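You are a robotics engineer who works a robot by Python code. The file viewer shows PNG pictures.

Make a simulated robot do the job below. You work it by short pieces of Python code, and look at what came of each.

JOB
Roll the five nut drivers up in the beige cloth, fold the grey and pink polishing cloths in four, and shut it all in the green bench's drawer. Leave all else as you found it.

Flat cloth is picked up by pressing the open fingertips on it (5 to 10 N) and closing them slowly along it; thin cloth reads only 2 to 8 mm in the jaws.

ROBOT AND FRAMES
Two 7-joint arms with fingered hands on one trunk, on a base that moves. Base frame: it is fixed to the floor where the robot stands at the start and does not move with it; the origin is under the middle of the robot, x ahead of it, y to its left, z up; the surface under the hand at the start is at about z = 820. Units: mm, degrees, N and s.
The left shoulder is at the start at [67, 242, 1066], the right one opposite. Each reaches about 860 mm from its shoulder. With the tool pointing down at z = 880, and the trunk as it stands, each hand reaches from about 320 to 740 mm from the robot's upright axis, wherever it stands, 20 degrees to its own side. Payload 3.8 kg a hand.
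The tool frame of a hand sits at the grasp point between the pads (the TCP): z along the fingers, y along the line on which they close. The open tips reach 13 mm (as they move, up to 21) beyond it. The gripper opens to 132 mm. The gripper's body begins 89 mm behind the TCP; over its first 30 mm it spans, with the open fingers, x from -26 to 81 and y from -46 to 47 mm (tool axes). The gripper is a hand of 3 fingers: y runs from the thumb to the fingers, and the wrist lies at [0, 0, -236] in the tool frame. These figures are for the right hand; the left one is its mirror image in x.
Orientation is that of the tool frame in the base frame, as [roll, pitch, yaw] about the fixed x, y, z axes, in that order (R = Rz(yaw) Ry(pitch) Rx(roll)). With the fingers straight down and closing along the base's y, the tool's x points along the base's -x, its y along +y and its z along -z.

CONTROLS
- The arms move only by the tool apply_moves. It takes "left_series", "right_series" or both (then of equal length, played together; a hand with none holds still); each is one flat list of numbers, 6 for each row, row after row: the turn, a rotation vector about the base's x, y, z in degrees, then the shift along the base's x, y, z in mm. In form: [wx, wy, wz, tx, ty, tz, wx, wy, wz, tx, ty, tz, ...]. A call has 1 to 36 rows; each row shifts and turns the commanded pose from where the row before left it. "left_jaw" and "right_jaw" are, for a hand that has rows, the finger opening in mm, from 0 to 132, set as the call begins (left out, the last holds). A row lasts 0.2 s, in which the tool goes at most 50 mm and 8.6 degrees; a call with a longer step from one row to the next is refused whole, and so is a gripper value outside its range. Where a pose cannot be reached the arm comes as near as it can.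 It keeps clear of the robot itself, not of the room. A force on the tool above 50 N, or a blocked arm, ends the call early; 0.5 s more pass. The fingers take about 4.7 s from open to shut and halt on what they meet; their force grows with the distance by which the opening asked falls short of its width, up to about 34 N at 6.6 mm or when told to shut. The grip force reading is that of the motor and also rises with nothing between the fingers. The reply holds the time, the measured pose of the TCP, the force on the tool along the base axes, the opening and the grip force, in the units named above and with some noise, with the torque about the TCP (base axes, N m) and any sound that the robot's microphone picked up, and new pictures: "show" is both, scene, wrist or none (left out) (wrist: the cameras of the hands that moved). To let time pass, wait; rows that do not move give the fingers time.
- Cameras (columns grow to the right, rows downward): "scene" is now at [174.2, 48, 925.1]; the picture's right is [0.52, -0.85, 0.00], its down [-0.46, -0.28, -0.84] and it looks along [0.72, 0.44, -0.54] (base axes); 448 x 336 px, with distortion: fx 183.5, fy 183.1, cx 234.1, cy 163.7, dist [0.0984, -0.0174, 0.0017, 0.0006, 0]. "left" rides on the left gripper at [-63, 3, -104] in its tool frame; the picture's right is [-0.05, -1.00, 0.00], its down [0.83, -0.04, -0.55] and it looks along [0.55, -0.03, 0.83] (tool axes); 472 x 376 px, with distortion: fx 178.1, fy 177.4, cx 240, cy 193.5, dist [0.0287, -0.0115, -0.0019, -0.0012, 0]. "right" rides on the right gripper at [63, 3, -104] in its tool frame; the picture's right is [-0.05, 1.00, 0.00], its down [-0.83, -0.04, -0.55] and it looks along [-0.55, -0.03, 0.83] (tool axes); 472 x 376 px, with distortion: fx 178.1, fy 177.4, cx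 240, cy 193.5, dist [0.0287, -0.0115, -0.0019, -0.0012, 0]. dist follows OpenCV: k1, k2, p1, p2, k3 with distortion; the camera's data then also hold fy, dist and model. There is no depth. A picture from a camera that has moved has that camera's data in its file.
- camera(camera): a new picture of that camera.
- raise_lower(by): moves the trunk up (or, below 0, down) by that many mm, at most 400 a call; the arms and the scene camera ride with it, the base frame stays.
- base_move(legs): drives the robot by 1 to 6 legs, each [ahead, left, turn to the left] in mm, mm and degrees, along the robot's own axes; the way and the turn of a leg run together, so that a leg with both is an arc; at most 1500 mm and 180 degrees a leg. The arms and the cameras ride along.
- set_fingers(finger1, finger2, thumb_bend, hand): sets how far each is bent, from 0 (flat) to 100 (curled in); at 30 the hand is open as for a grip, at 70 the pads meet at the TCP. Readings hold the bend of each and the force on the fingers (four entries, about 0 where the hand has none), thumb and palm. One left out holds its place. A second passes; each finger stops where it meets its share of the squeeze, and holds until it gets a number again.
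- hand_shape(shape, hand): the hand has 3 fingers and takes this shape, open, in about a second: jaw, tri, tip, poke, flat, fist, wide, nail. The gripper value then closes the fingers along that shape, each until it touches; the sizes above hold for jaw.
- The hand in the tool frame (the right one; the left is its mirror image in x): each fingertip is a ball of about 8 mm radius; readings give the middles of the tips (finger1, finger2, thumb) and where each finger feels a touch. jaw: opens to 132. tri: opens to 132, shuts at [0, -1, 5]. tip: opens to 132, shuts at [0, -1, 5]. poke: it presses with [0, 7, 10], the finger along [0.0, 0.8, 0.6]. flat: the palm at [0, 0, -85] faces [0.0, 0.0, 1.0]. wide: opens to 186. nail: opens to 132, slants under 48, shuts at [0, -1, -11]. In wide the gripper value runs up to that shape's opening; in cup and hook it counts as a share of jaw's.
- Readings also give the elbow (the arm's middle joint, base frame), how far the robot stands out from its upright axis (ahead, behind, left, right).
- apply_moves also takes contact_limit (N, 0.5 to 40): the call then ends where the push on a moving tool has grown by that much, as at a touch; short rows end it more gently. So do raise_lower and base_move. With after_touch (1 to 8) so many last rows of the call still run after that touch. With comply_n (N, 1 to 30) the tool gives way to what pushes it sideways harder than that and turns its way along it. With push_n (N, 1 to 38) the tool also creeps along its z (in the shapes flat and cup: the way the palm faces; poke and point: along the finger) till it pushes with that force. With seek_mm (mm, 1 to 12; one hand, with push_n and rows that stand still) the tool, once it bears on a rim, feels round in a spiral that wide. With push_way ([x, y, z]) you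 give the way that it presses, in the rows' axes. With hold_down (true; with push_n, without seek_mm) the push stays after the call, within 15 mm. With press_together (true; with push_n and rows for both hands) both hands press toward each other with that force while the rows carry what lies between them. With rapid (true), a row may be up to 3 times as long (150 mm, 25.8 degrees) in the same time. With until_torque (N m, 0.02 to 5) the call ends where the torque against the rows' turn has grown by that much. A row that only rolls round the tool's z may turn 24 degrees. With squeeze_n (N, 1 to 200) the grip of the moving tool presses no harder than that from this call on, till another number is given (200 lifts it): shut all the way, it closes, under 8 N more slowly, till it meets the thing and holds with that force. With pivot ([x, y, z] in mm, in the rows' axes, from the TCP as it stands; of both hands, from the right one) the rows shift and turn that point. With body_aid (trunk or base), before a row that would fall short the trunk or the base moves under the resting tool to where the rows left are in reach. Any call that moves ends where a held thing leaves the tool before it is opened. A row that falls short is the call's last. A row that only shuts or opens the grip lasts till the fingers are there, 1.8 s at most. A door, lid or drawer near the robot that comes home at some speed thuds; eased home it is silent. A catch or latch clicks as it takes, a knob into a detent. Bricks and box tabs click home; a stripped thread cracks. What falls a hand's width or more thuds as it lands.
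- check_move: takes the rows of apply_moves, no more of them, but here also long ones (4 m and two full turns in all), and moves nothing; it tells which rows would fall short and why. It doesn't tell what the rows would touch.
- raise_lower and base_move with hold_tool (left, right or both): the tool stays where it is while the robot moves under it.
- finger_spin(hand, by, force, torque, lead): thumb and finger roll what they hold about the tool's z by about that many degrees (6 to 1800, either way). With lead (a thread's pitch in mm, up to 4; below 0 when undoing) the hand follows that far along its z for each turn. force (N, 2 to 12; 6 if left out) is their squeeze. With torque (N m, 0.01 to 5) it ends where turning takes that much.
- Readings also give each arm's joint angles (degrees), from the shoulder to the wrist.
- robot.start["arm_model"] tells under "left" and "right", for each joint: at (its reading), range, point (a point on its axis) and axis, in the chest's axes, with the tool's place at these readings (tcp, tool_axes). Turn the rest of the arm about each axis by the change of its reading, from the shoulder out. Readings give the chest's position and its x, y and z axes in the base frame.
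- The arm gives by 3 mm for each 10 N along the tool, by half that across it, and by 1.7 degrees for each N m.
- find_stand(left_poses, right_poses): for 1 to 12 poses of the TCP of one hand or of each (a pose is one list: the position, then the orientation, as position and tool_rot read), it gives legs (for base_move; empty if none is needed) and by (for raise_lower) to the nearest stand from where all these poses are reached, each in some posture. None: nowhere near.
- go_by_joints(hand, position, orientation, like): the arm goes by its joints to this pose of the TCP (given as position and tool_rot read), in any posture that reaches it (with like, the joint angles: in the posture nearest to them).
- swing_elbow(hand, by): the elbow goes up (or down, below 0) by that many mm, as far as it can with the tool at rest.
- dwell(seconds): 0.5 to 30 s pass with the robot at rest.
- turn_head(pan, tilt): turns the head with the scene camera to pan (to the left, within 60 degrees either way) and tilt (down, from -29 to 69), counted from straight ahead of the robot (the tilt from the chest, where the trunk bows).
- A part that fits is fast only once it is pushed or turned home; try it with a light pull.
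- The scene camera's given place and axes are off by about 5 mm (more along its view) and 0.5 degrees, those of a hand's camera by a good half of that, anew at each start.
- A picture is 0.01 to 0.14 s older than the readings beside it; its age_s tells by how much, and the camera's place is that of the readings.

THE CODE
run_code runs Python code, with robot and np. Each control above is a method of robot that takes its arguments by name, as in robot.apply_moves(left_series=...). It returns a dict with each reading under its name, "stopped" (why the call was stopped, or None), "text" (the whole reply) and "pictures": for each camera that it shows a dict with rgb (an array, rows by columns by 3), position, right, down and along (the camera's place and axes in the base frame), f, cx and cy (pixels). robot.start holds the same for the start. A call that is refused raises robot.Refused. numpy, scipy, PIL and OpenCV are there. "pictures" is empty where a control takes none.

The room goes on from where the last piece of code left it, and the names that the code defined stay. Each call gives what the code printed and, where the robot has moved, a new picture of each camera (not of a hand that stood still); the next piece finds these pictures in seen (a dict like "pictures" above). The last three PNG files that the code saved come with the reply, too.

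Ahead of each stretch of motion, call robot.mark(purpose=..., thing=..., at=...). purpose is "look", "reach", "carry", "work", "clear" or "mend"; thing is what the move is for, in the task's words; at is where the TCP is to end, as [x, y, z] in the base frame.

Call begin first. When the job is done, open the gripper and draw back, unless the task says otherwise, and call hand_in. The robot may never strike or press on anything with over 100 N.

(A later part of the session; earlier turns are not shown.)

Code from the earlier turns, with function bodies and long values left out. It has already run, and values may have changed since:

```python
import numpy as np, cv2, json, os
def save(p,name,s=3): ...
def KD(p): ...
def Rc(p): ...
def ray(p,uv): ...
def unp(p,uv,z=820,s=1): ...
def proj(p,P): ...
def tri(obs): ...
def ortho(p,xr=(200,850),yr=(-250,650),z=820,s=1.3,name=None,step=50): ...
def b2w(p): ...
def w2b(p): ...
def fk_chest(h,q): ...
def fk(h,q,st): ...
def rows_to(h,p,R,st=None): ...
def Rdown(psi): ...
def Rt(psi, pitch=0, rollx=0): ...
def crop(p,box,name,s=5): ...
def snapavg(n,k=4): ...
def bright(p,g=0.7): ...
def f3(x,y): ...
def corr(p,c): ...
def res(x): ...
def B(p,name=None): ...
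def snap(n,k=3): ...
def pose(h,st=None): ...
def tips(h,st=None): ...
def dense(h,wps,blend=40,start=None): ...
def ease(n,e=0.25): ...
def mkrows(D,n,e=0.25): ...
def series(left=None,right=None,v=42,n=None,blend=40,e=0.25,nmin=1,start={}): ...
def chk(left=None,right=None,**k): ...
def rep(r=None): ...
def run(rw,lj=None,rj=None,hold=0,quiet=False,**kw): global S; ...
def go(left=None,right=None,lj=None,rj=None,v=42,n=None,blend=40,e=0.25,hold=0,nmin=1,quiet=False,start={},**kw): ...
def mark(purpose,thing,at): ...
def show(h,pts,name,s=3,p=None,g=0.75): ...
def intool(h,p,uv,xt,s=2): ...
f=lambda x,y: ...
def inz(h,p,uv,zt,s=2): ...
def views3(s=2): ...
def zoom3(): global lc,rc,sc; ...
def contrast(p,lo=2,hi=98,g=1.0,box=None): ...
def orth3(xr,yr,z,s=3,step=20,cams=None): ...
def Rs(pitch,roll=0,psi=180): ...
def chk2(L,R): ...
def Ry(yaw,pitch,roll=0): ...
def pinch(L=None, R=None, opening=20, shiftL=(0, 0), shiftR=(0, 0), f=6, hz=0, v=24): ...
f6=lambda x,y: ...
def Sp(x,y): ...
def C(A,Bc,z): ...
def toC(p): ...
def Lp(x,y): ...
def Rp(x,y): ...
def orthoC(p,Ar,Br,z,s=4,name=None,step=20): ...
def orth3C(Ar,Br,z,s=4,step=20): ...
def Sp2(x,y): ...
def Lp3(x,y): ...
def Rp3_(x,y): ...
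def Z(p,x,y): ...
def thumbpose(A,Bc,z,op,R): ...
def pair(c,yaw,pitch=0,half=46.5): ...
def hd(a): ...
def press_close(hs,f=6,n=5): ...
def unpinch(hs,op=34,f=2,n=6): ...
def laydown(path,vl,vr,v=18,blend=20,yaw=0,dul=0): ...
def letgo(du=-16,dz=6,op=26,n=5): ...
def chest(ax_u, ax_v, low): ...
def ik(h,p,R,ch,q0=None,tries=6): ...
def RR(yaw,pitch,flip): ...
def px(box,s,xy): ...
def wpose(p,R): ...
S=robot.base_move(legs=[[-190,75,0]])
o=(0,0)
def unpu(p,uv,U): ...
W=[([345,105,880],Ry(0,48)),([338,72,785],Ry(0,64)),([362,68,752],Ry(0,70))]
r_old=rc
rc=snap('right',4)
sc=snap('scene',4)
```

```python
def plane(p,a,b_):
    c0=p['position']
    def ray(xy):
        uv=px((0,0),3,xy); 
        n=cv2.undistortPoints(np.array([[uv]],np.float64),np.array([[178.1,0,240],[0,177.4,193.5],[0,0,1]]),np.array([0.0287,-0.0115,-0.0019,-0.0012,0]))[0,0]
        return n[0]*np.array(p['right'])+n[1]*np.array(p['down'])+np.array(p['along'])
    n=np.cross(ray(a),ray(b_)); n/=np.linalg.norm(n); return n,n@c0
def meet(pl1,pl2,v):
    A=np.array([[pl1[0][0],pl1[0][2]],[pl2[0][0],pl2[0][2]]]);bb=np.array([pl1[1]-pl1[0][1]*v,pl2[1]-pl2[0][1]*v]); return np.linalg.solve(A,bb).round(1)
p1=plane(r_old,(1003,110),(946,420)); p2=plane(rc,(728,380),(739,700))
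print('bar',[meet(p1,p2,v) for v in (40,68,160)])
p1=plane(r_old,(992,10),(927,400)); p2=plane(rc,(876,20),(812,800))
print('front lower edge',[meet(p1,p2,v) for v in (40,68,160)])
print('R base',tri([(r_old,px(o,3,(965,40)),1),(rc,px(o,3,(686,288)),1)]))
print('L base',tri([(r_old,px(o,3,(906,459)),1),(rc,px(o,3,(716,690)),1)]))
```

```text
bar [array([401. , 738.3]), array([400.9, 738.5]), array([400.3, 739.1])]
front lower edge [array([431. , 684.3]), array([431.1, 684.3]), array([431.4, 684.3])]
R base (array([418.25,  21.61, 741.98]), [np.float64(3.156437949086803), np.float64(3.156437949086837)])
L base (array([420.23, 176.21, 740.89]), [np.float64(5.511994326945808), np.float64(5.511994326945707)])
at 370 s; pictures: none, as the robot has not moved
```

```python
go(right=[([405.5,68,736.5],Ry(0,70))],rj=30,v=16,quiet=True)
rep()
mark('work','drawer handle, grip',[405,68,737])
run({'right':np.zeros((3,6))},rj=0,squeeze_n=30)
p,R=pose('right'); print(((tips('right')-p)@R).round(1))
rc=snap('right',3);crop(bright(rc,.7),(130,70,350,290),'r.png',4)
```

```text
t 371.1 stopped: None {}
  left [356.6 495.9 950.2] z [ 0.01  0.   -1.  ] y [-0.01  1.    0.  ] F [-0.2 -0.4  0.1] open 31.1 grip 0.0 ff [0.0, 0.0, 0.0, 0.0, 0.0, 0.0] tipz [945.2 945.5 945.8] q [68, 72, -56, 123, -92, 91, -24]
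  right [405.8  67.5 736.2] z [ 0.94  0.   -0.34] y [-0.34  0.   -0.94] F [-0.   0.3 -0.6] open 30.0 grip 0.1 ff [0.0, 0.0, 0.1, 0.1, 0.5, 0.1] tipz [713.3 713.6 756.6] q [-11, 14, -24, 106, -50, -27, -119]
t 373.1 stopped: None {}
  left [357.5 496.2 949.6] z [ 0.01  0.   -1.  ] y [-0.01  1.    0.  ] F [-0.4 -0.3  0.2] open 31.1 grip 0.2 ff [0.0, 0.0, 0.1, 0.0, 0.0, 0.0] tipz [944.5 944.9 945.2] q [68, 72, -56, 123, -92, 91, -24]
  right [410.8  67.7 736.1] z [ 0.94  0.   -0.34] y [-0.34  0.   -0.94] F [10.9  0.7 -0.4] open 0.0 grip 29.8 ff [11.9, 10.3, 0.0, 0.1, 21.7, 0.1] tipz [732.8 732.8 739.4] q [-10, 14, -24, 106, -49, -27, -119]
[[ 11.6   2.1   3.9]
 [-11.9   2.4   3.1]
 [ -1.   -3.8   0.9]]
at 373 s; pictures: scene, right, r.png
```

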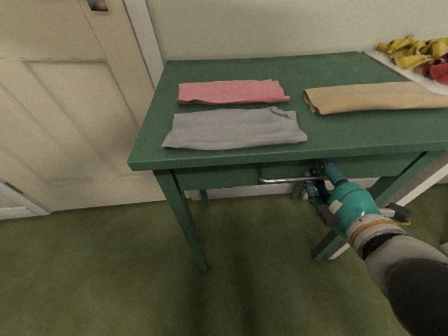

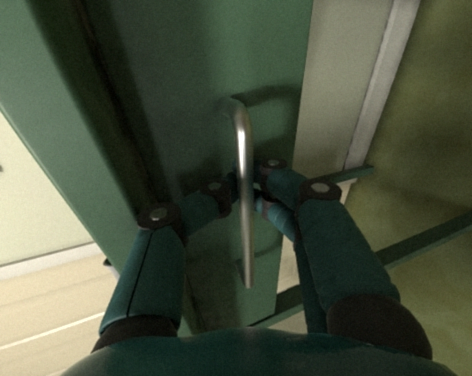

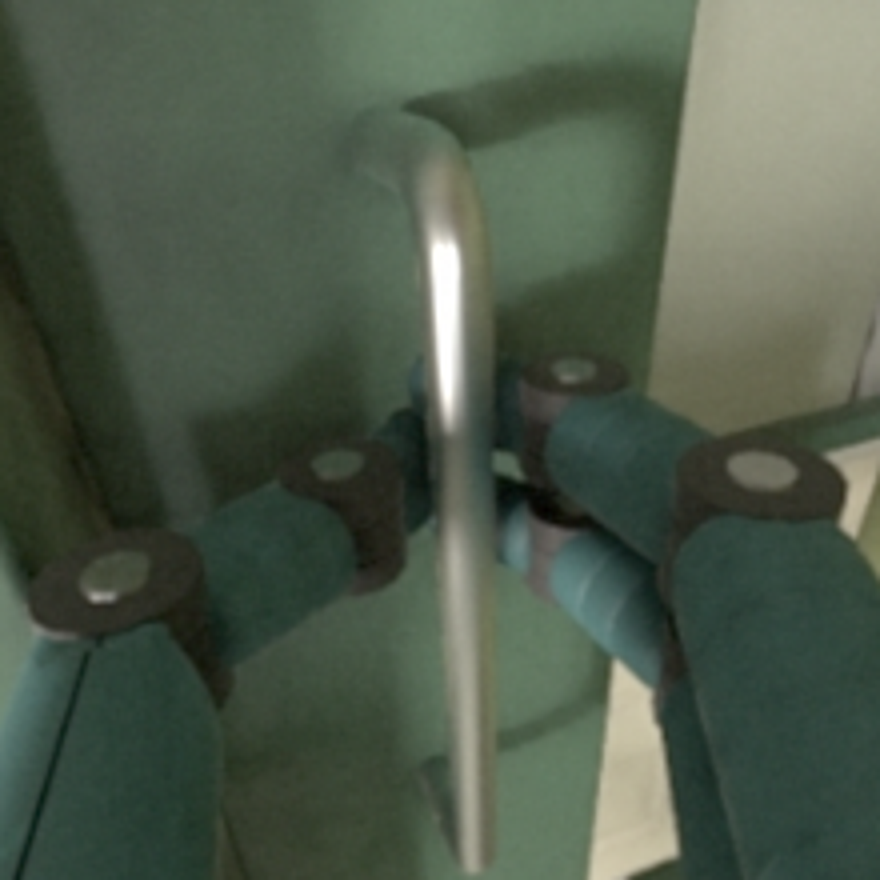

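```python
mark('work','drawer, pull it open',[215,68,737])
steps=[3,6,10,14,16,16,16,16,16,16,16,16,14,10,6,3]
print(sum(steps))
rows=np.array([np.r_[0,0,0,b2w(np.array([-s,0,0.]))] for s in steps])
run({'right':rows},comply_n=6)
print(S['text'][:300])
lc=snap('left',4);rc=snap('right',4);sc=snap('scene',4)
save(bright(lc,.7),'l.png',2);save(bright(rc,.6),'r.png',2);save(bright(sc,.5),'s.png',3)
```

```text
194
t 376.7 stopped: None {}
  left [357.6 495.9 949.7] z [ 0.01  0.   -1.  ] y [-0.01  1.    0.  ] F [-0.4 -0.3 -0.1] open 31.1 grip 0.0 ff [0.1, 0.0, 0.0, 0.1, 0.0, 0.0] tipz [944.6 945.  945.3] q [68, 72, -56, 123, -92, 91, -24]
  right [219.3  67.2 735.8] z [ 0.94  0.   -0.34] y [-0.34  0.   -0.94] F [15.2 -1.7 -0.3] open 0.0 grip 29.9 ff [13.8, 11.4, 0.0, 0.1, 24.1, 0.1] tipz [732.5 732.7 739.7] q [-43, 13, -27, 117, -105, -18, -75]
time: 376.7
left_position: [199.0, 578.1, 949.7]
left_tool_rot: [179.8, 0.3, -162.9]
left_force: [-0.3, -0.4, -0.1]
left_wrist_torque: [0.06, -0.04, 0.0]
left_opening: 31.1
left_gripper_force: 0.0
left_shape: jaw
left_bend: [60.0, 60.0, 61.0]
left_finger forces: [0.1, 0.0, 0.0, 0.1, 0.0, 0.0]
left_f
at 377 s; pictures: scene, right, l.png, r.png, s.png
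```

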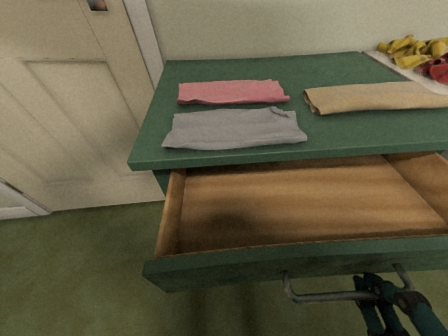

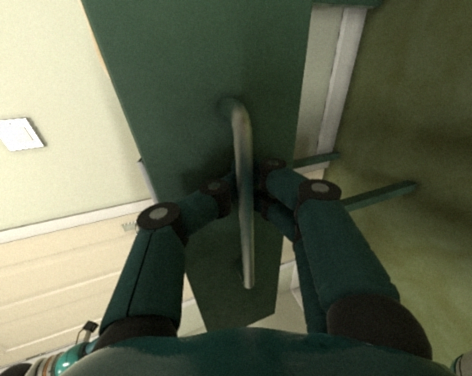

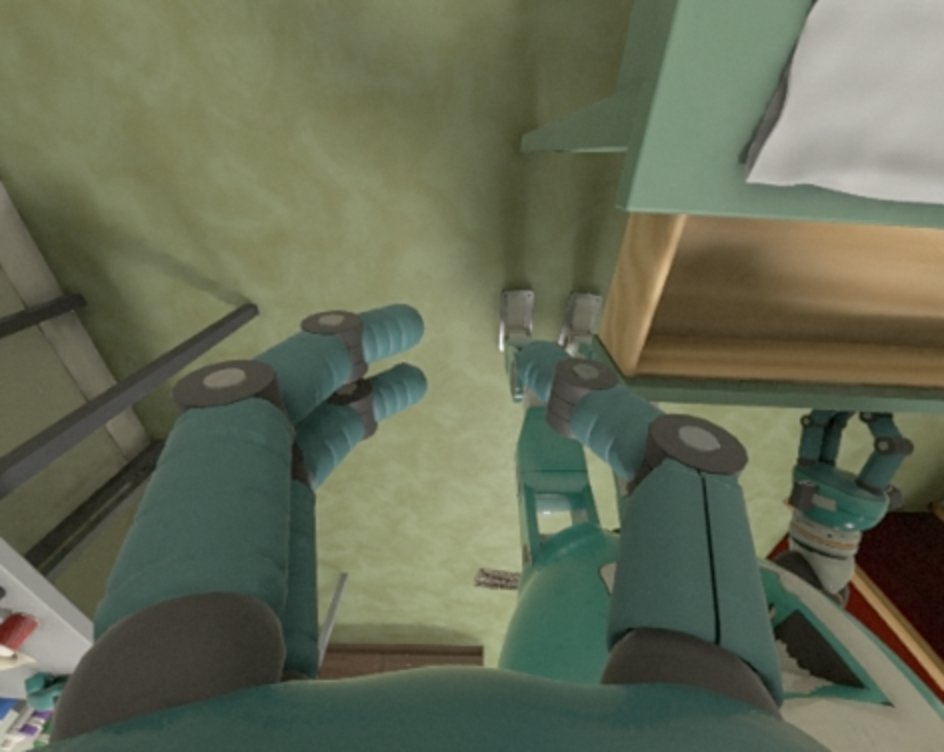

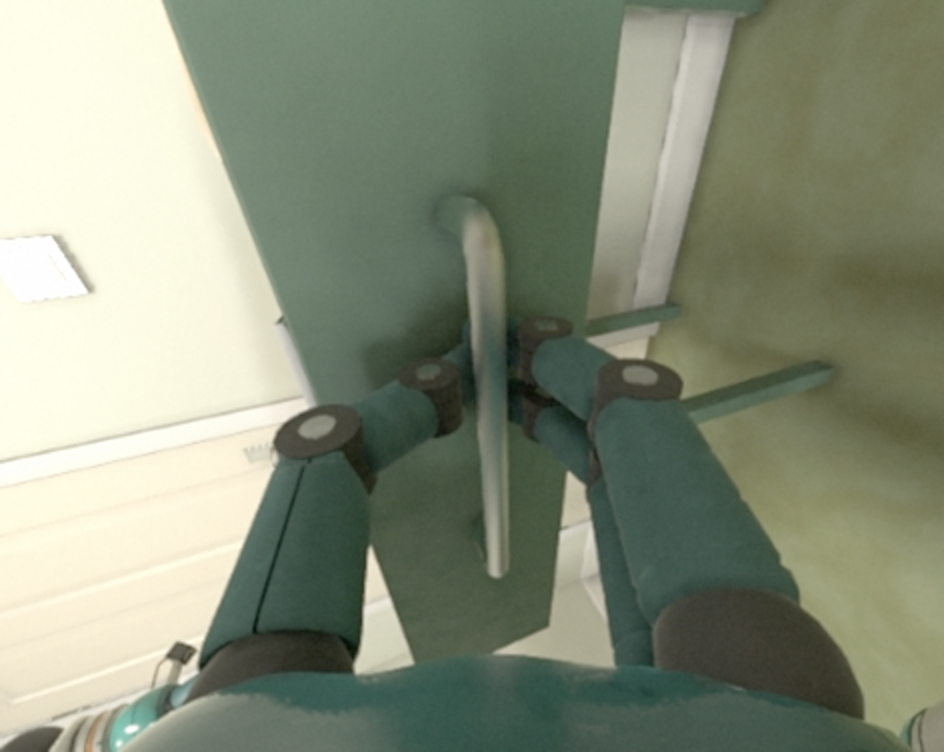

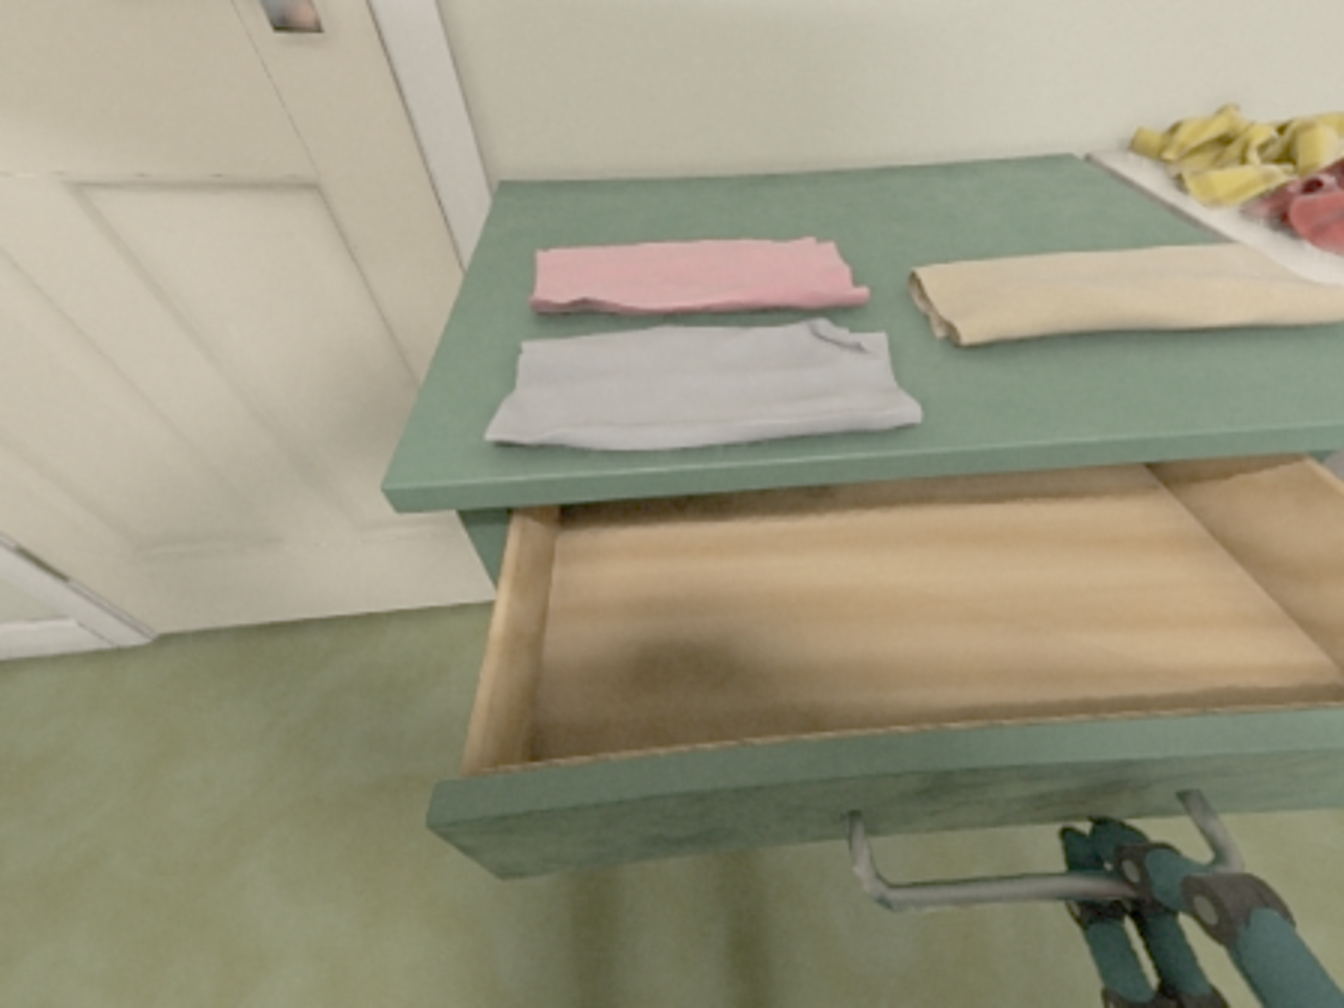

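```python
W=[([180,68,737],Ry(0,70)),([141,68,737],Ry(0,70)),([118,66,748],Ry(0,68)),([120,50,830],Ry(0,55))]
print(chk2([pose('left')]*4,W)[0])
mark('work','drawer, pull it open',[143,68,737])
rows=np.array([np.r_[0,0,0,b2w(np.array([-5,0,0.]))] for s in range(15)])
run({'right':rows},contact_limit=14)
lc=snap('left',4);rc=snap('right',4);sc=snap('scene',4)
save(bright(lc,.7),'l.png',2);save(bright(sc,.5),'s.png',3)
```

```text
right hand would fall short: row 4 (row 4: joint 1, 4 at its end (1 is at the shoulder); short by 8.0 mm and 1.0 degrees; the last pose is in reach with the trunk moved by -450.0 mm; with body_aid the robot looks for a place from which the rows are in reach)
t 380.1 stopped: None {}
  left [357.6 495.9 949.7] z [ 0.01  0.   -1.  ] y [-0.01  1.    0.  ] F [-0.3 -0.5  0. ] open 31.1 grip 0.1 ff [0.0, 0.1, 0.0, 0.1, 0.0, 0.1] tipz [944.6 945.  945.3] q [68, 72, -56, 123, -92, 91, -24]
  right [145.3  67.5 735.9] z [ 0.94  0.   -0.34] y [-0.34  0.01 -0.94] F [15.2 -0.9 -0.3] open 0.0 grip 29.7 ff [14.0, 11.4, 0.1, 0.1, 24.1, 0.1] tipz [732.5 732.8 739.8] q [-48, 24, -36, 116, -116, -32, -60]
at 380 s; pictures: scene, right, l.png, s.png
```

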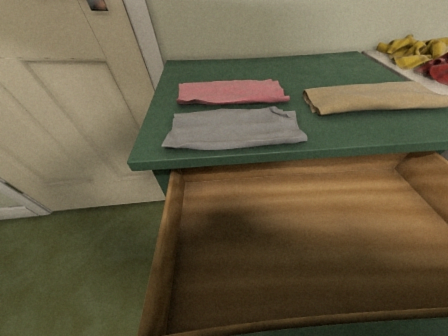

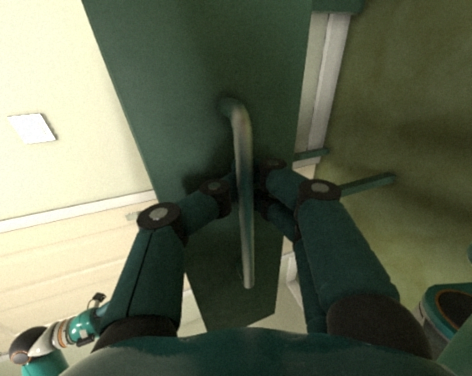

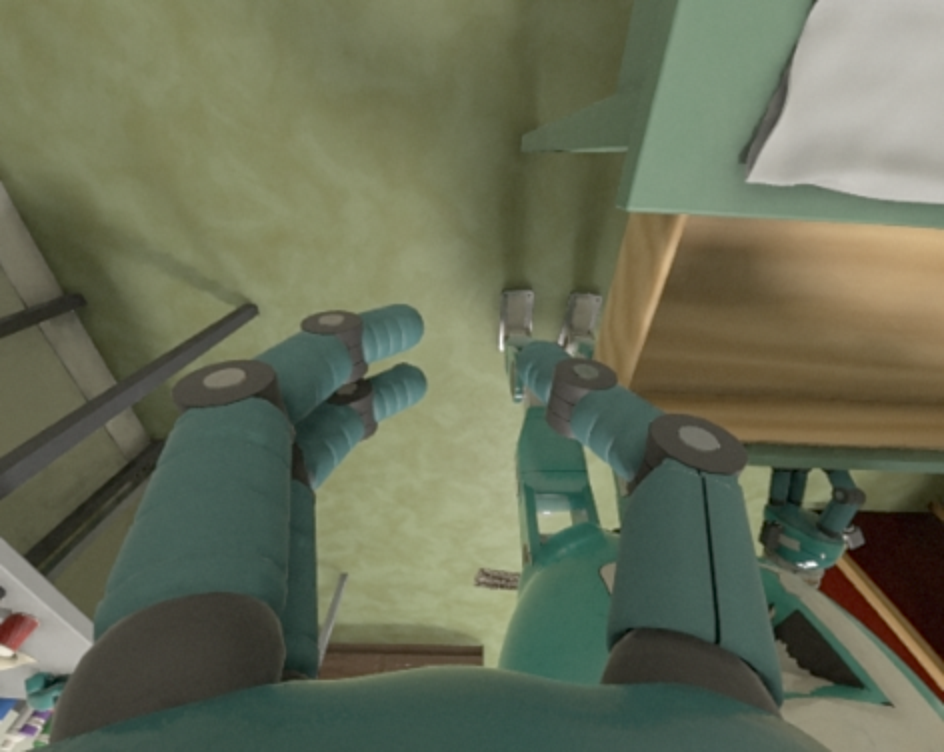

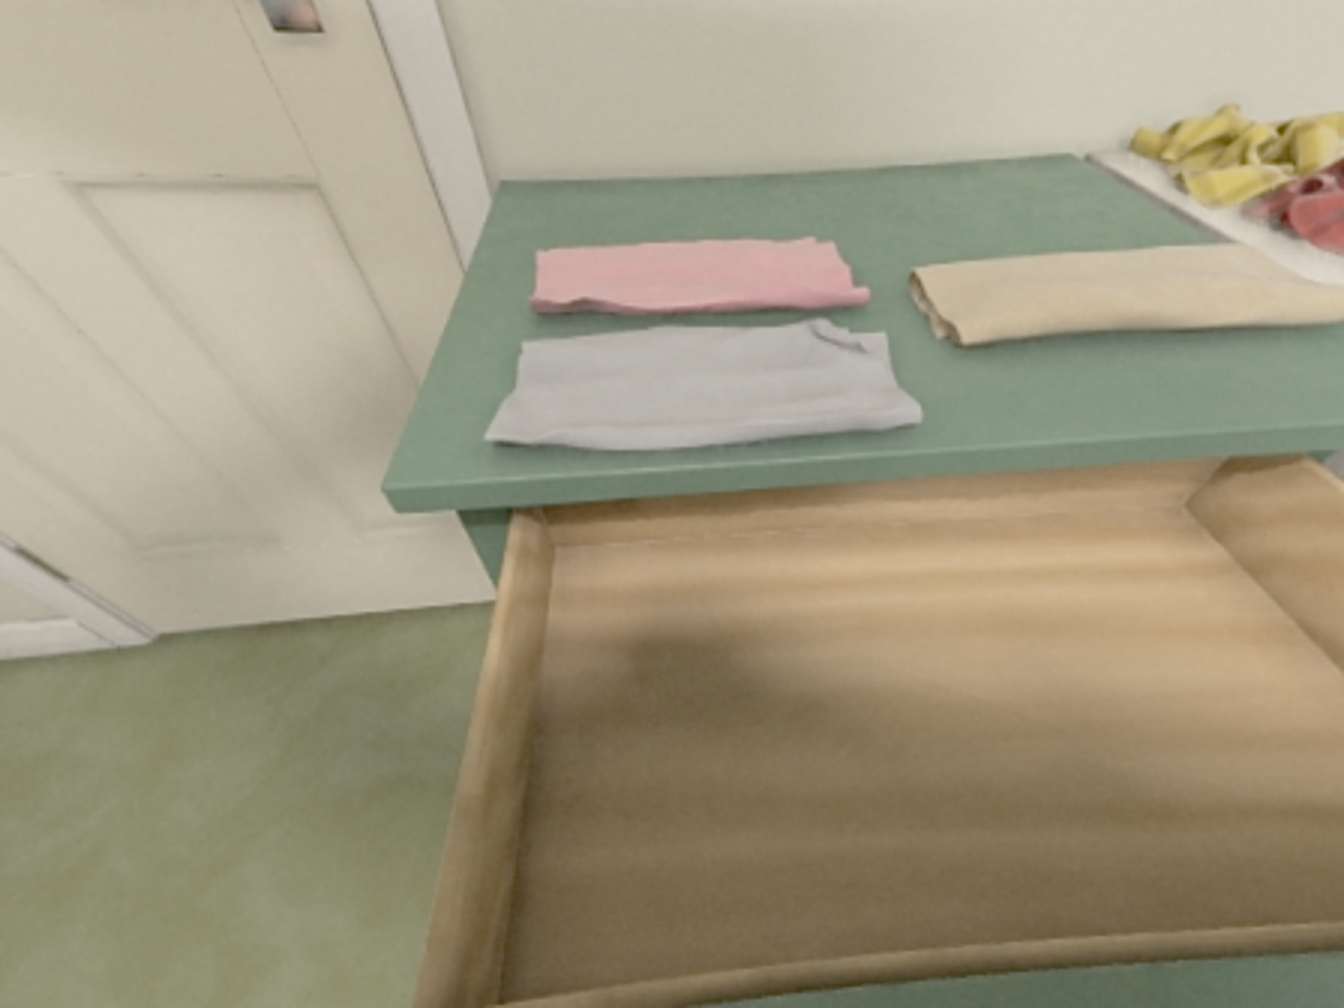

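```python
def rayof(p,xy,s):
    a=unp(p,px((0,0),s,xy),p['position'][2]-100)[0]; d=a-p['position']; return d/np.linalg.norm(d)
def pl2(p,a,b_,s):
    n=np.cross(rayof(p,a,s),rayof(p,b_,s)); n/=np.linalg.norm(n); return n,n@p['position']
def meet_u(A_,B_,u):
    A=np.array([A_[0][1:],B_[0][1:]]);bb=np.array([A_[1]-A_[0][0]*u,B_[1]-B_[0][0]*u]); return np.linalg.solve(A,bb).round(1)
print('floor left edge',[meet_u(pl2(sc,(554,560),(503,960),3),pl2(lc,(683,222),(634,368),2),u) for u in (250,350)])
print('wall top outer',[meet_u(pl2(sc,(508,530),(420,980),3),pl2(lc,(628,215),(600,345),2),u) for u in (250,350)])
for z in (690,696,702):
    print(z,[unp(sc,px(o,3,xy),z)[0].round(0).tolist() for xy in ((555,547),(1186,507),(1340,672),(503,960))])
for z in (775,785): print(z,[unp(sc,px(o,3,xy),z)[0].round(0).tolist() for xy in ((500,1003),(900,952),(1340,922),(1340,950),(541,512),(1225,460))])
ortho(bright(sc,.5),(130,560),(-200,400),z=696,s=2,name='o_s.png',step=20);ortho(bright(lc,.6),(130,560),(-200,400),z=696,s=2,name='o_l.png',step=20)
```

```text
floor left edge [array([332.8, 741.6]), array([333.2, 739.9])]
wall top outer [array([367.8, 730.8]), array([371. , 724.6])]
690 [[445.0, 347.0, 690.0], [442.0, -150.0, 690.0], [308.0, -148.0, 690.0], [208.0, 346.0, 690.0]]
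696 [[440.0, 345.0, 696.0], [437.0, -143.0, 696.0], [306.0, -141.0, 696.0], [208.0, 345.0, 696.0]]
702 [[436.0, 343.0, 702.0], [432.0, -136.0, 702.0], [304.0, -134.0, 702.0], [207.0, 343.0, 702.0]]
775 [[190.0, 323.0, 775.0], [190.0, 185.0, 775.0], [190.0, 29.0, 775.0], [183.0, 36.0, 775.0], [408.0, 335.0, 775.0], [412.0, -99.0, 775.0]]
785 [[190.0, 321.0, 785.0], [190.0, 188.0, 785.0], [190.0, 38.0, 785.0], [183.0, 44.0, 785.0], [399.0, 332.0, 785.0], [403.0, -85.0, 785.0]]
at 380 s; pictures: o_s.png, o_l.png
```

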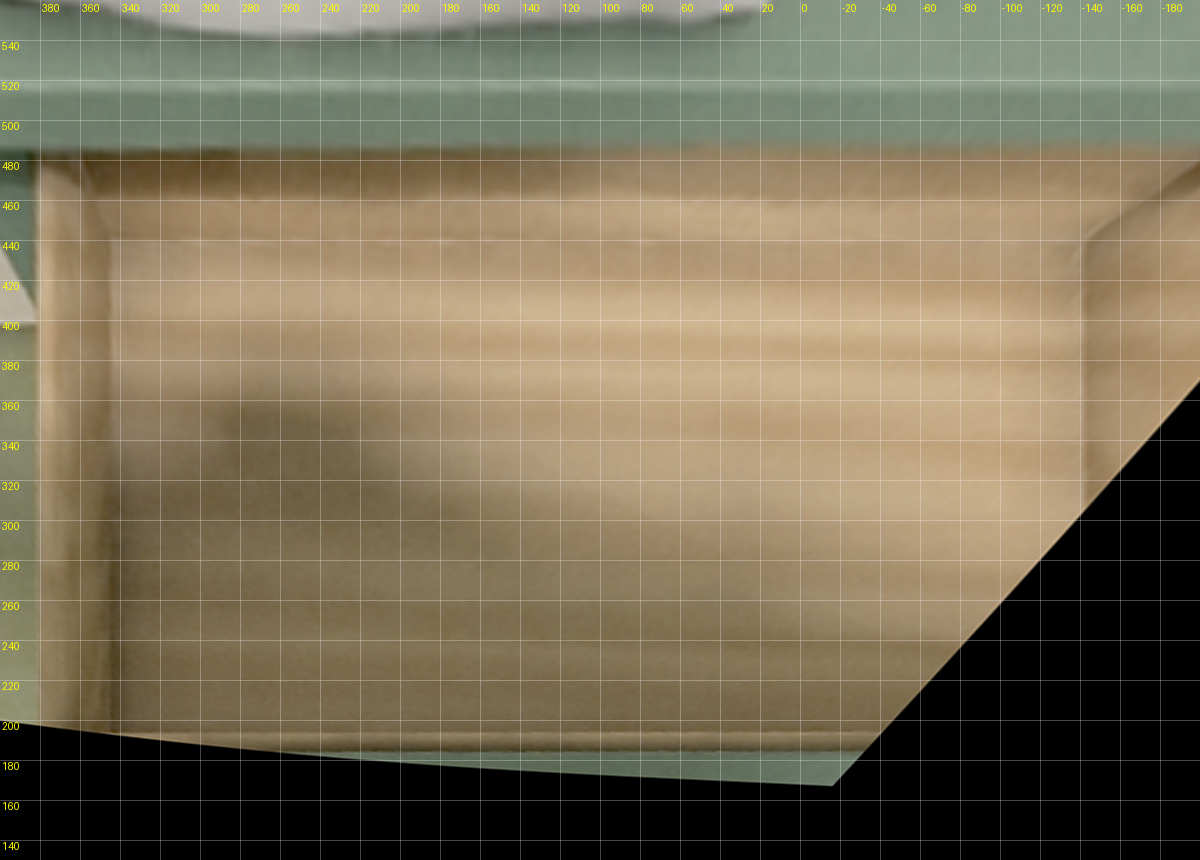

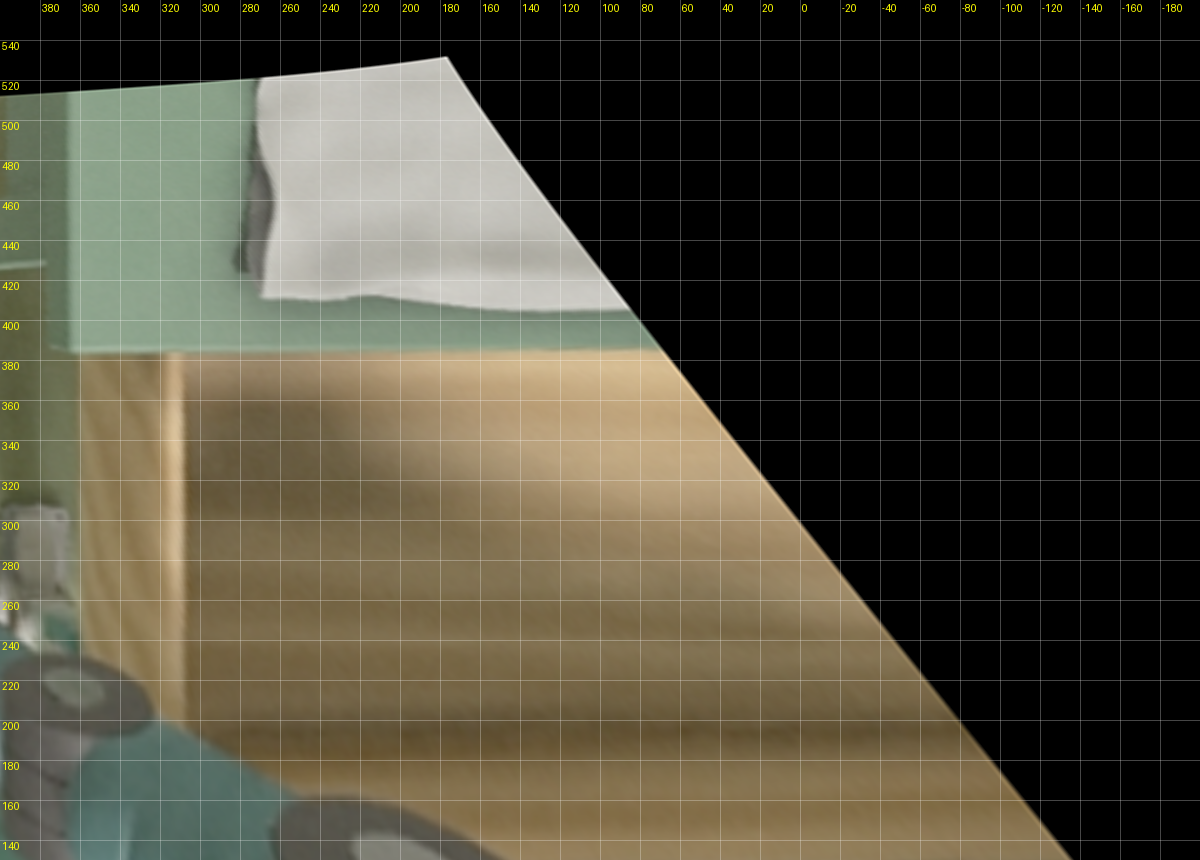

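```python
def toolray(uv):
    n=cv2.undistortPoints(np.array([[uv]],np.float64),np.array([[178.1,0,240],[0,177.4,193.5],[0,0,1]]),np.array([0.0287,-0.0115,-0.0019,-0.0012,0]))[0,0]
    return n[0]*np.array([-.05,1,0])+n[1]*np.array([-.83,-.04,-.55])+np.array([-.55,-.03,.83])
def tp(uv,x):
    d=toolray(uv); c0=np.array([63,3,-104.]); return (c0+d*(x-63)/d[0]).round(1)
print('closed f1 tip,DIP,PIP',tp((250,163),12),tp((281,162),22),tp((329,187),24),'outer PIP',tp((351,190),22),' thumb DIP,PIP',tp((217,184),10),tp((163,212),12),tp((141,218),10))
print('open24 f1 DIP,PIP',tp((302,162),22),tp((353,190),24),'outer',tp((376,192),22),' thumb',tp((191,185),10),tp((134,219),12),tp((112,226),10))
def pair2(c,yaw,pitch=0,half=41,sp=6):
    c=np.array(c,float); b=np.array([-np.sin(np.radians(yaw)),np.cos(np.radians(yaw)),0])
    return (c+half*b+[0,0,0.9],Ry(yaw,pitch,-sp)),(c-half*b-[0,0,0.9],Ry(yaw,pitch,sp))
pre_R=[([120,66,744],Ry(0,70)),([135,35,835],Ry(0,72)),([270,30,895],Ry(0,45)),([400,130,925],Ry(-40,10))]
pre_L=[pose('left'),([400,480,950],Rdown(90)),([480,420,945],Rdown(90)),([520,330,930],Rdown(90))]
def seq(c,vd):
    return [pair2([c[0],c[1],892],-90),pair2([c[0],c[1],834],-90),pair2([c[0]-10,c[1],965],-90),pair2([420,(c[1]+vd)/2,970],-45),pair2([372,vd,960],0),pair2([372,vd,826],0,4),pair2([320,vd,768],0,6),pair2([260,vd,722],0,7),pair2([250,vd,730],0,6),pair2([270,vd,840],0,0)]
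for vd in (268,148):
    Q=seq([474,229],vd)
    print(vd,chk2(pre_L+[q[0] for q in Q],pre_R+[q[1] for q in Q]))
```

```text
closed f1 tip,DIP,PIP [12.   7.1 10.9] [ 22.   23.5 -12.3] [ 24.   36.5 -43.2] outer PIP [ 22.   45.8 -43. ]  thumb DIP,PIP [ 10.  -13.7 -12.8] [ 12.  -35.5 -39.9] [ 10.  -45.8 -41.2]
open24 f1 DIP,PIP [ 22.   34.6 -13.7] [ 24.   44.4 -46.1] outer [ 22.   54.2 -45.2]  thumb [ 10.  -29.3 -12.7] [ 12.  -46.8 -44.1] [ 10.  -56.4 -45.9]
268 ['right hand would fall short: row 3, 4, 5, 6, 7, 8, 9, 10, 11, 12, 13, 14 (row 3: joint 1, 4 at its end (1 is at the shoulder); short by 119.0 mm and 21.0 degrees; another posture of the arm reaches the last pose; with body_aid the robot looks for a place from which the rows are in reach)', 'left fingertips at the last pose, as now bent (base frame): [[143.0, 378.0, 838.0], [150.0, 355.0, 840.0], [193.0, 381.0, 840.0]]']
148 ['right hand would fall short: row 3, 4, 5, 6, 7, 8, 9, 10, 11, 12, 13, 14 (row 3: joint 1, 4 at its end (1 is at the shoulder); short by 119.0 mm and 21.0 degrees; another posture of the arm reaches the last pose; with body_aid the robot looks for a place from which the rows are in reach)', 'left fingertips at the last pose, as now bent (base frame): [[177.0, 263.0, 838.0], [184.0, 240.0, 840.0], [228.0, 266.0, 840.0]]']
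at 380 s; pictures: scene
```

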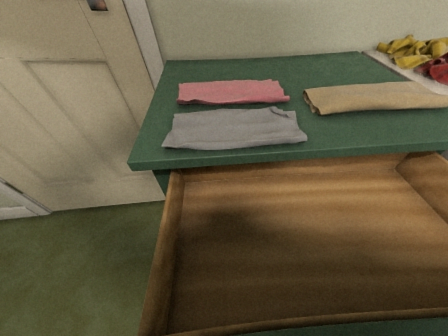

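```python
Lh,Rh=pair2([474,229,892],-90)
cands={
'a':[([120,66,744],Ry(0,72)),([130,45,835],Ry(0,85)),([300,40,860],Ry(0,85)),([460,70,900],Ry(0,65)),([470,130,925],Ry(-20,25)),Rh],
'b':[([120,66,744],Ry(0,72)),([130,10,835],Ry(0,80)),([280,-60,860],Ry(0,72)),([420,0,905],Ry(0,50)),([450,130,925],Ry(-40,15)),Rh],
'c':[([120,66,744],Ry(0,72)),([132,50,835],Ry(0,78)),([330,70,850],Ry(0,68)),([400,110,900],Ry(0,45)),([440,170,920],Ry(-40,15)),Rh],
'd':[([120,66,744],Ry(0,72)),([132,50,835],Ry(0,78)),([330,70,860],Ry(-30,68)),([440,150,900],Ry(-70,40)),Rh],
}
for k,W in cands.items():
    rw=series(None,W,v=45,blend=25); n=len(rw['right'])
    print(k,n, chk(None,W,v=45,blend=25)[:330] if n<=36 else 'long')
```

```text
a 31 every row is in reach
b 29 right hand would fall short: row 11, 17, 18, 19, 20, 21, 22, 23, 24, 25, 26, 27, 28, 29 (row 11: joint 4, 7 at its end (1 is at the shoulder); short by 11.0 mm and 2.0 degrees; another posture of the arm reaches the last pose; with body_aid the robot looks for a place from which the rows are in reach)
right fingertips at the las
c 29 every row is in reach
d 24 right hand would fall short: row 7, 8, 9, 10, 11, 12, 13, 14, 15, 16, 17, 18, 19, 20, 21, 22, 23, 24 (row 7: the arm would meet the robot's body; short by 34.0 mm and 5.0 degrees; another posture of the arm reaches the last pose; with body_aid the robot looks for a place from which the rows are in reach)
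right fingertips at the
at 380 s; pictures: scene
```

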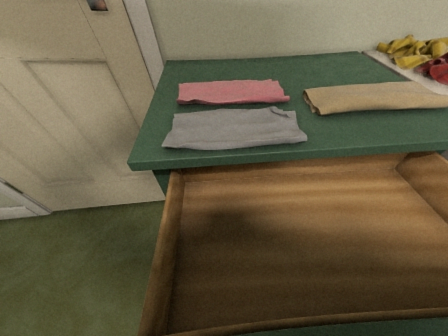

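```python
Rw=[([116,66,746],Ry(0,72)),([130,50,852],Ry(0,79)),([330,70,866],Ry(0,68)),([400,110,905],Ry(0,45)),([436,170,922],Ry(-40,15)),Rh]
Lw=[([500,430,948],Rdown(90)),([525,310,930],Ry(-90,0,-3)),Lh]
c_=chk(Lw,Rw,v=45,blend=20); print(c_, len(series(Lw,Rw,v=45,blend=20)['right']))
if c_.startswith('every'):
    mark('clear','drawer handle',[116,66,746])
    run({'right':np.zeros((1,6))},rj=32,quiet=True)
    rep()
    print(chk(Lw,Rw,v=45,blend=20))
```

```text
every row is in reach 29
t 382.7 stopped: None {}
  left [355.9 496.  952.5] z [ 0.01  0.   -1.  ] y [-0.01  1.    0.  ] F [-0.1 -0.5  0.6] open 31.1 grip 0.1 ff [0.0, 0.0, 0.0, 0.0, 0.0, 0.1] tipz [947.5 947.8 948.1] q [68, 72, -56, 123, -92, 91, -24]
  right [145.5  67.6 735.4] z [ 0.94  0.   -0.34] y [-0.34  0.01 -0.94] F [-8.2  0.2 -1.8] open 31.5 grip 0.0 ff [0.0, 0.0, 0.1, 0.0, 8.3, 0.1] tipz [710.9 709.4 755.2] q [-47, 24, -36, 116, -116, -32, -60]
every row is in reach
at 383 s; pictures: scene, right
```

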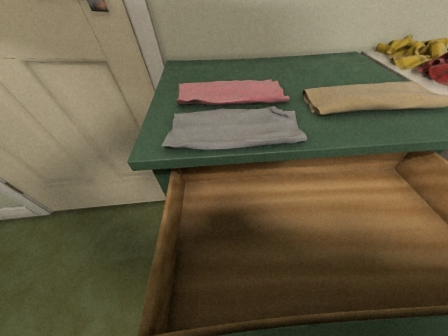

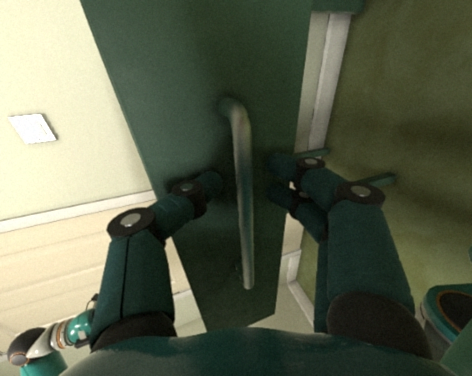

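```python
Rw=[([112,64,742],Ry(0,72)),([116,55,790],Ry(0,76)),([134,50,854],Ry(0,79)),([330,70,868],Ry(0,68)),([400,110,905],Ry(0,45)),([436,170,922],Ry(-40,15)),Rh]
c_=chk(Lw,Rw,v=45,blend=16); print(c_)
if c_.startswith('every'):
    mark('reach','grey polishing cloth, middle line',list(Rh[0]))
    go(left=Lw,right=Rw,lj=32,rj=32,v=45,blend=16)
    lc=snap('left',4);rc=snap('right',4);sc=snap('scene',4)
    orth3((380,580),(70,390),823,s=3.2,step=20)
```

```text
right hand would fall short: row 17, 18, 19, 20, 21, 22, 23, 24, 25, 26, 27, 28, 29 (row 17: the arm would meet the robot's body; short by 10.0 mm and 7.0 degrees; another posture of the arm reaches the last pose; with body_aid the robot looks for a place from which the rows are in reach)
left fingertips at the last pose, as now bent (base frame): [[433.0, 395.0, 887.0], [410.0, 388.0, 890.0], [435.0, 345.0, 889.0]]
right fingertips at the last pose, as now bent (base frame): [[322.0, 364.0, 886.0], [345.0, 371.0, 888.0], [347.0, 322.0, 889.0]]
at 383 s; pictures: scene
```

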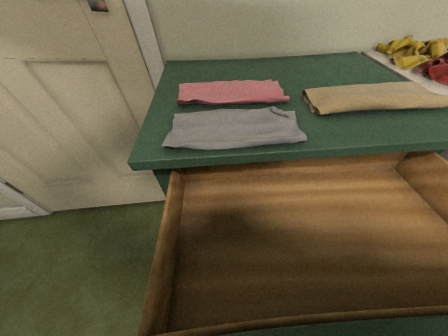

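```python
head=[([113,64,742],Ry(0,72)),([117,55,790],Ry(0,76)),([134,48,854],Ry(0,80))]
for k,mid in {
 'a':[([300,45,868],Ry(0,80)),([450,70,900],Ry(0,62)),([465,140,925],Ry(-25,22))],
 'e':[([320,45,868],Ry(0,75)),([430,60,895],Ry(0,55)),([455,140,920],Ry(-25,18))],
 'f':[([330,55,866],Ry(0,70)),([420,75,900],Ry(0,45)),([445,150,920],Ry(-30,12))],
 'g':[([330,55,866],Ry(0,72)),([470,80,900],Ry(0,50)),([470,160,920],Ry(-40,15))]}.items():
    W=head+mid+[Rh]
    for vv in (45,40):
        n=len(series(Lw,W,v=vv,blend=20)['right'])
        print(k,vv,n,chk(Lw,W,v=vv,blend=20)[:160] if n<=36 else '')
```

```text
a 45 31 every row is in reach
a 40 35 every row is in reach
e 45 30 every row is in reach
e 40 34 every row is in reach
f 45 30 every row is in reach
f 40 34 every row is in reach
g 45 30 every row is in reach
g 40 34 every row is in reach
at 383 s; pictures: scene
```

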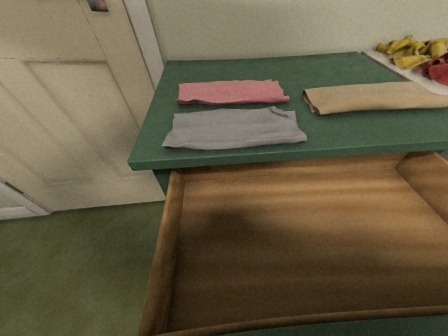

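```python
W=head+[([320,45,868],Ry(0,75)),([430,60,895],Ry(0,55)),([455,140,920],Ry(-25,18))]+[Rh]
mark('reach','grey polishing cloth, middle line',list(Rh[0]))
go(left=Lw,right=W,lj=32,rj=32,v=45,blend=20)
lc=snap('left',4);rc=snap('right',4);sc=snap('scene',4)
orth3((380,580),(70,390),823,s=3.2,step=20)
```

```text
t 391.5 stopped: None {}
  left [516.7 228.9 892.8] z [-0.1   0.   -0.99] y [-0.  1.  0.] F [-0.3 -0.4  0.8] open 31.1 grip 0.0 ff [0.0, 0.0, 0.0, 0.1, 0.1, 0.1] tipz [886.5 889.4 888.5] q [89, 10, -67, 43, -98, 92, -41]
  right [423.7 229.8 892.6] z [ 0.1   0.01 -0.99] y [-0.01  1.    0.01] F [-0.3  0.1 -0.1] open 32.8 grip 0.0 ff [0.0, 0.0, 0.0, 0.0, 0.1, 0.0] tipz [886.3 889.4 888.4] q [70, 30, -58, 99, 65, -99, -14]
at 392 s; pictures: scene, right, left, o_l.png, o_r.png, o_s.png
```

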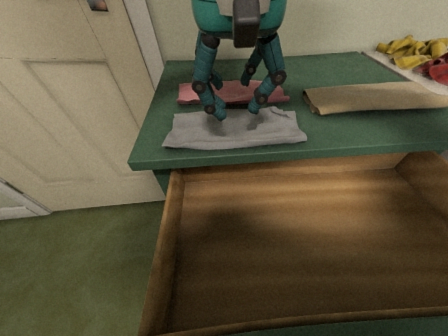

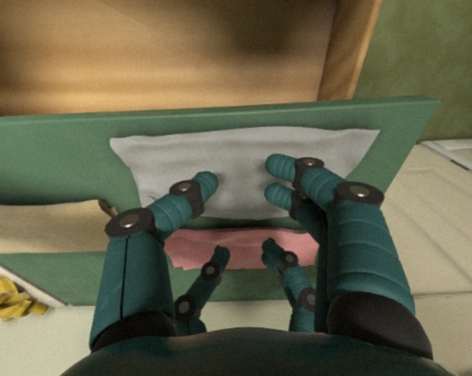

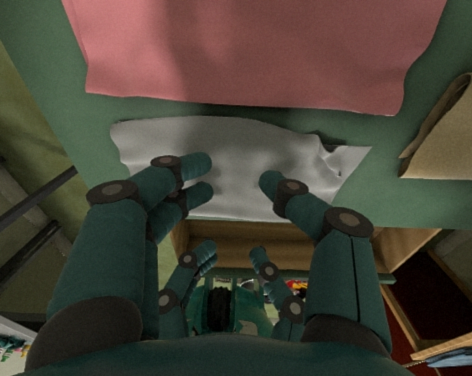

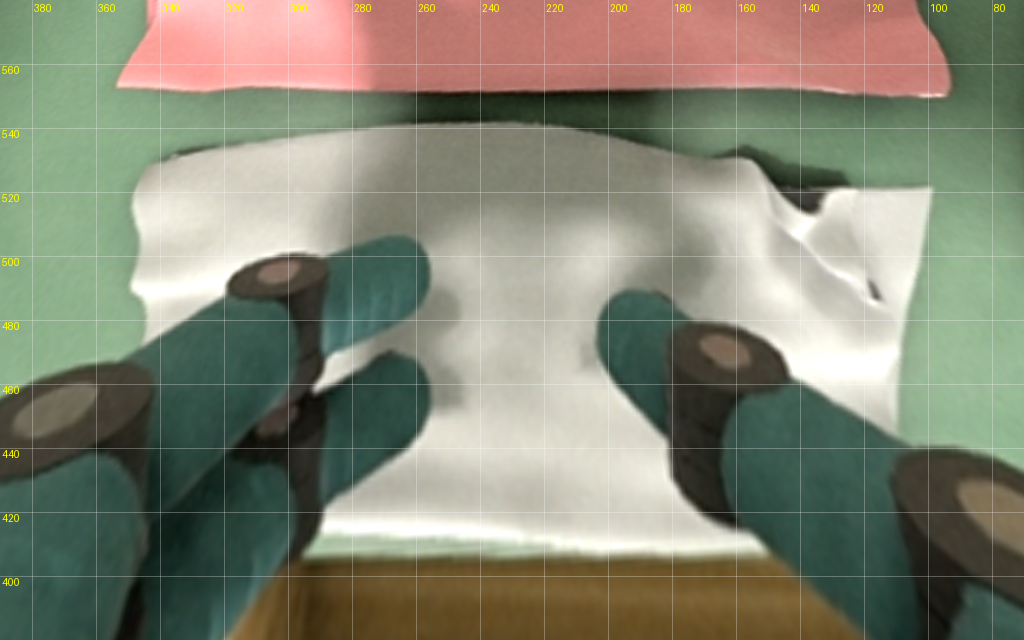

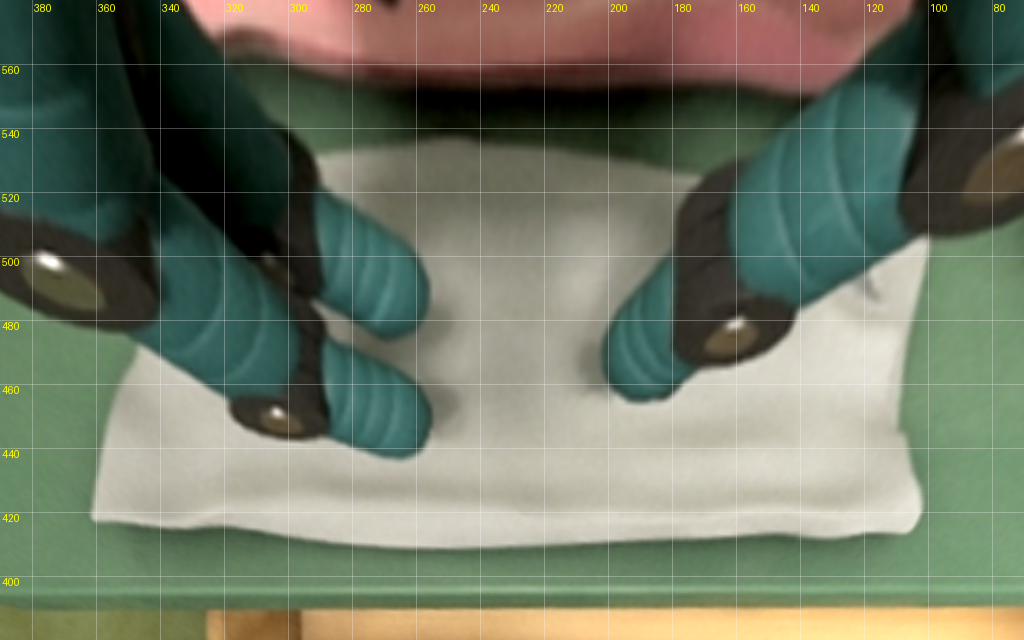

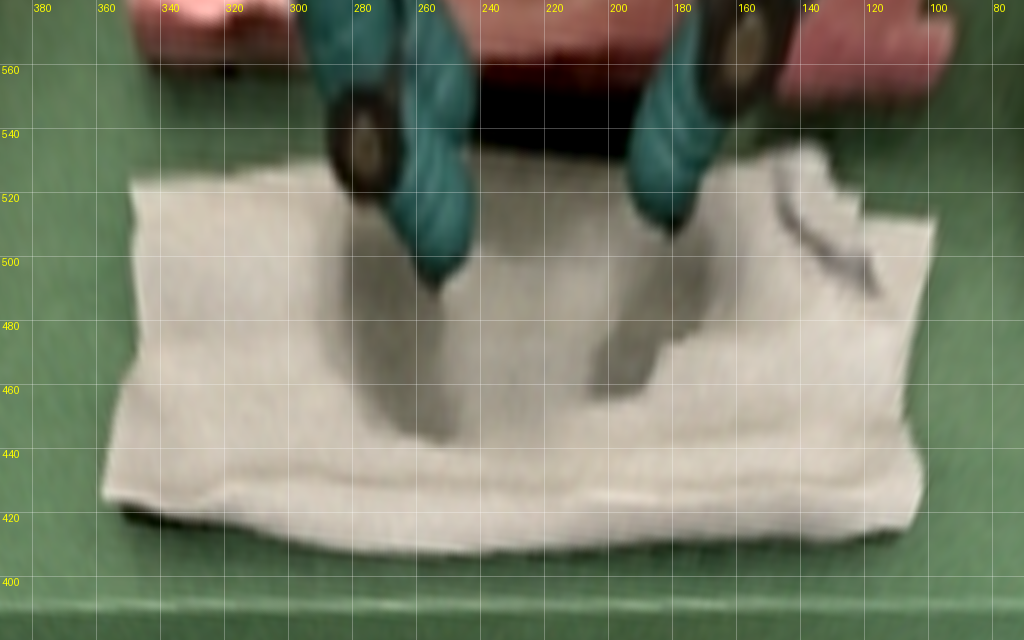

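```python
Lp,Rp=pair2([473.5,228,839],-94)
print(Lp[0],Rp[0])
c_=chk([Lp],[Rp],v=16); print(c_)
crop(bright(rc,.7),(130,200,350,350),'r.png',4)
if c_.startswith('every'):
    go(left=[Lp],right=[Rp],v=16)
    run({'left':np.zeros((4,6)),'right':np.zeros((4,6))},push_n=6)
    lc=snap('left',4);rc=snap('right',4);sc=snap('scene',4)
    save(bright(lc,.8),'l.png',2);save(bright(rc,.8),'r.png',2);crop(bright(sc,.6),(140,40,340,180),'s.png',6)
```

```text
[514.4  225.14 839.9 ] [432.6  230.86 838.1 ]
every row is in reach
t 393.0 stopped: None {}
  left [514.3 225.4 841.1] z [-0.11  0.01 -0.99] y [0.07 1.   0.  ] F [-0.6 -0.5  0.9] open 31.1 grip 0.1 ff [0.1, 0.0, 0.1, 0.0, 0.1, 0.0] tipz [834.7 837.8 836.8] q [86, 6, -69, 35, -99, 87, -49]
  right [433.1 231.1 837.7] z [ 0.11 -0.   -0.99] y [0.07 1.   0.  ] F [-0.2  0.2  0.1] open 32.8 grip 0.0 ff [0.1, 0.0, 0.0, 0.1, 0.1, 0.0] tipz [831.3 834.5 833.5] q [67, 28, -61, 94, 59, -94, -13]
t 394.2 stopped: None {}
  left [512.8 225.6 833.2] z [-0.11  0.01 -0.99] y [0.07 1.   0.  ] F [ 0.3 -0.3  6. ] open 31.6 grip 0.0 ff [0.1, 0.0, 0.1, 0.0, 0.1, 0.1] tipz [826.8 829.9 828.9] q [86, 5, -69, 35, -99, 86, -49]
  right [433.5 231.8 833.3] z [ 0.11  0.   -0.99] y [0.07 1.   0.01] F [-0.3  0.3  6.9] open 32.8 grip 0.0 ff [0.0, 0.0, 0.0, 0.1, 0.0, 0.0] tipz [827.5 830.2 828.9] q [66, 28, -61, 93, 59, -93, -14]
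at 394 s; pictures: scene, right, left, l.png, r.png, s.png
```

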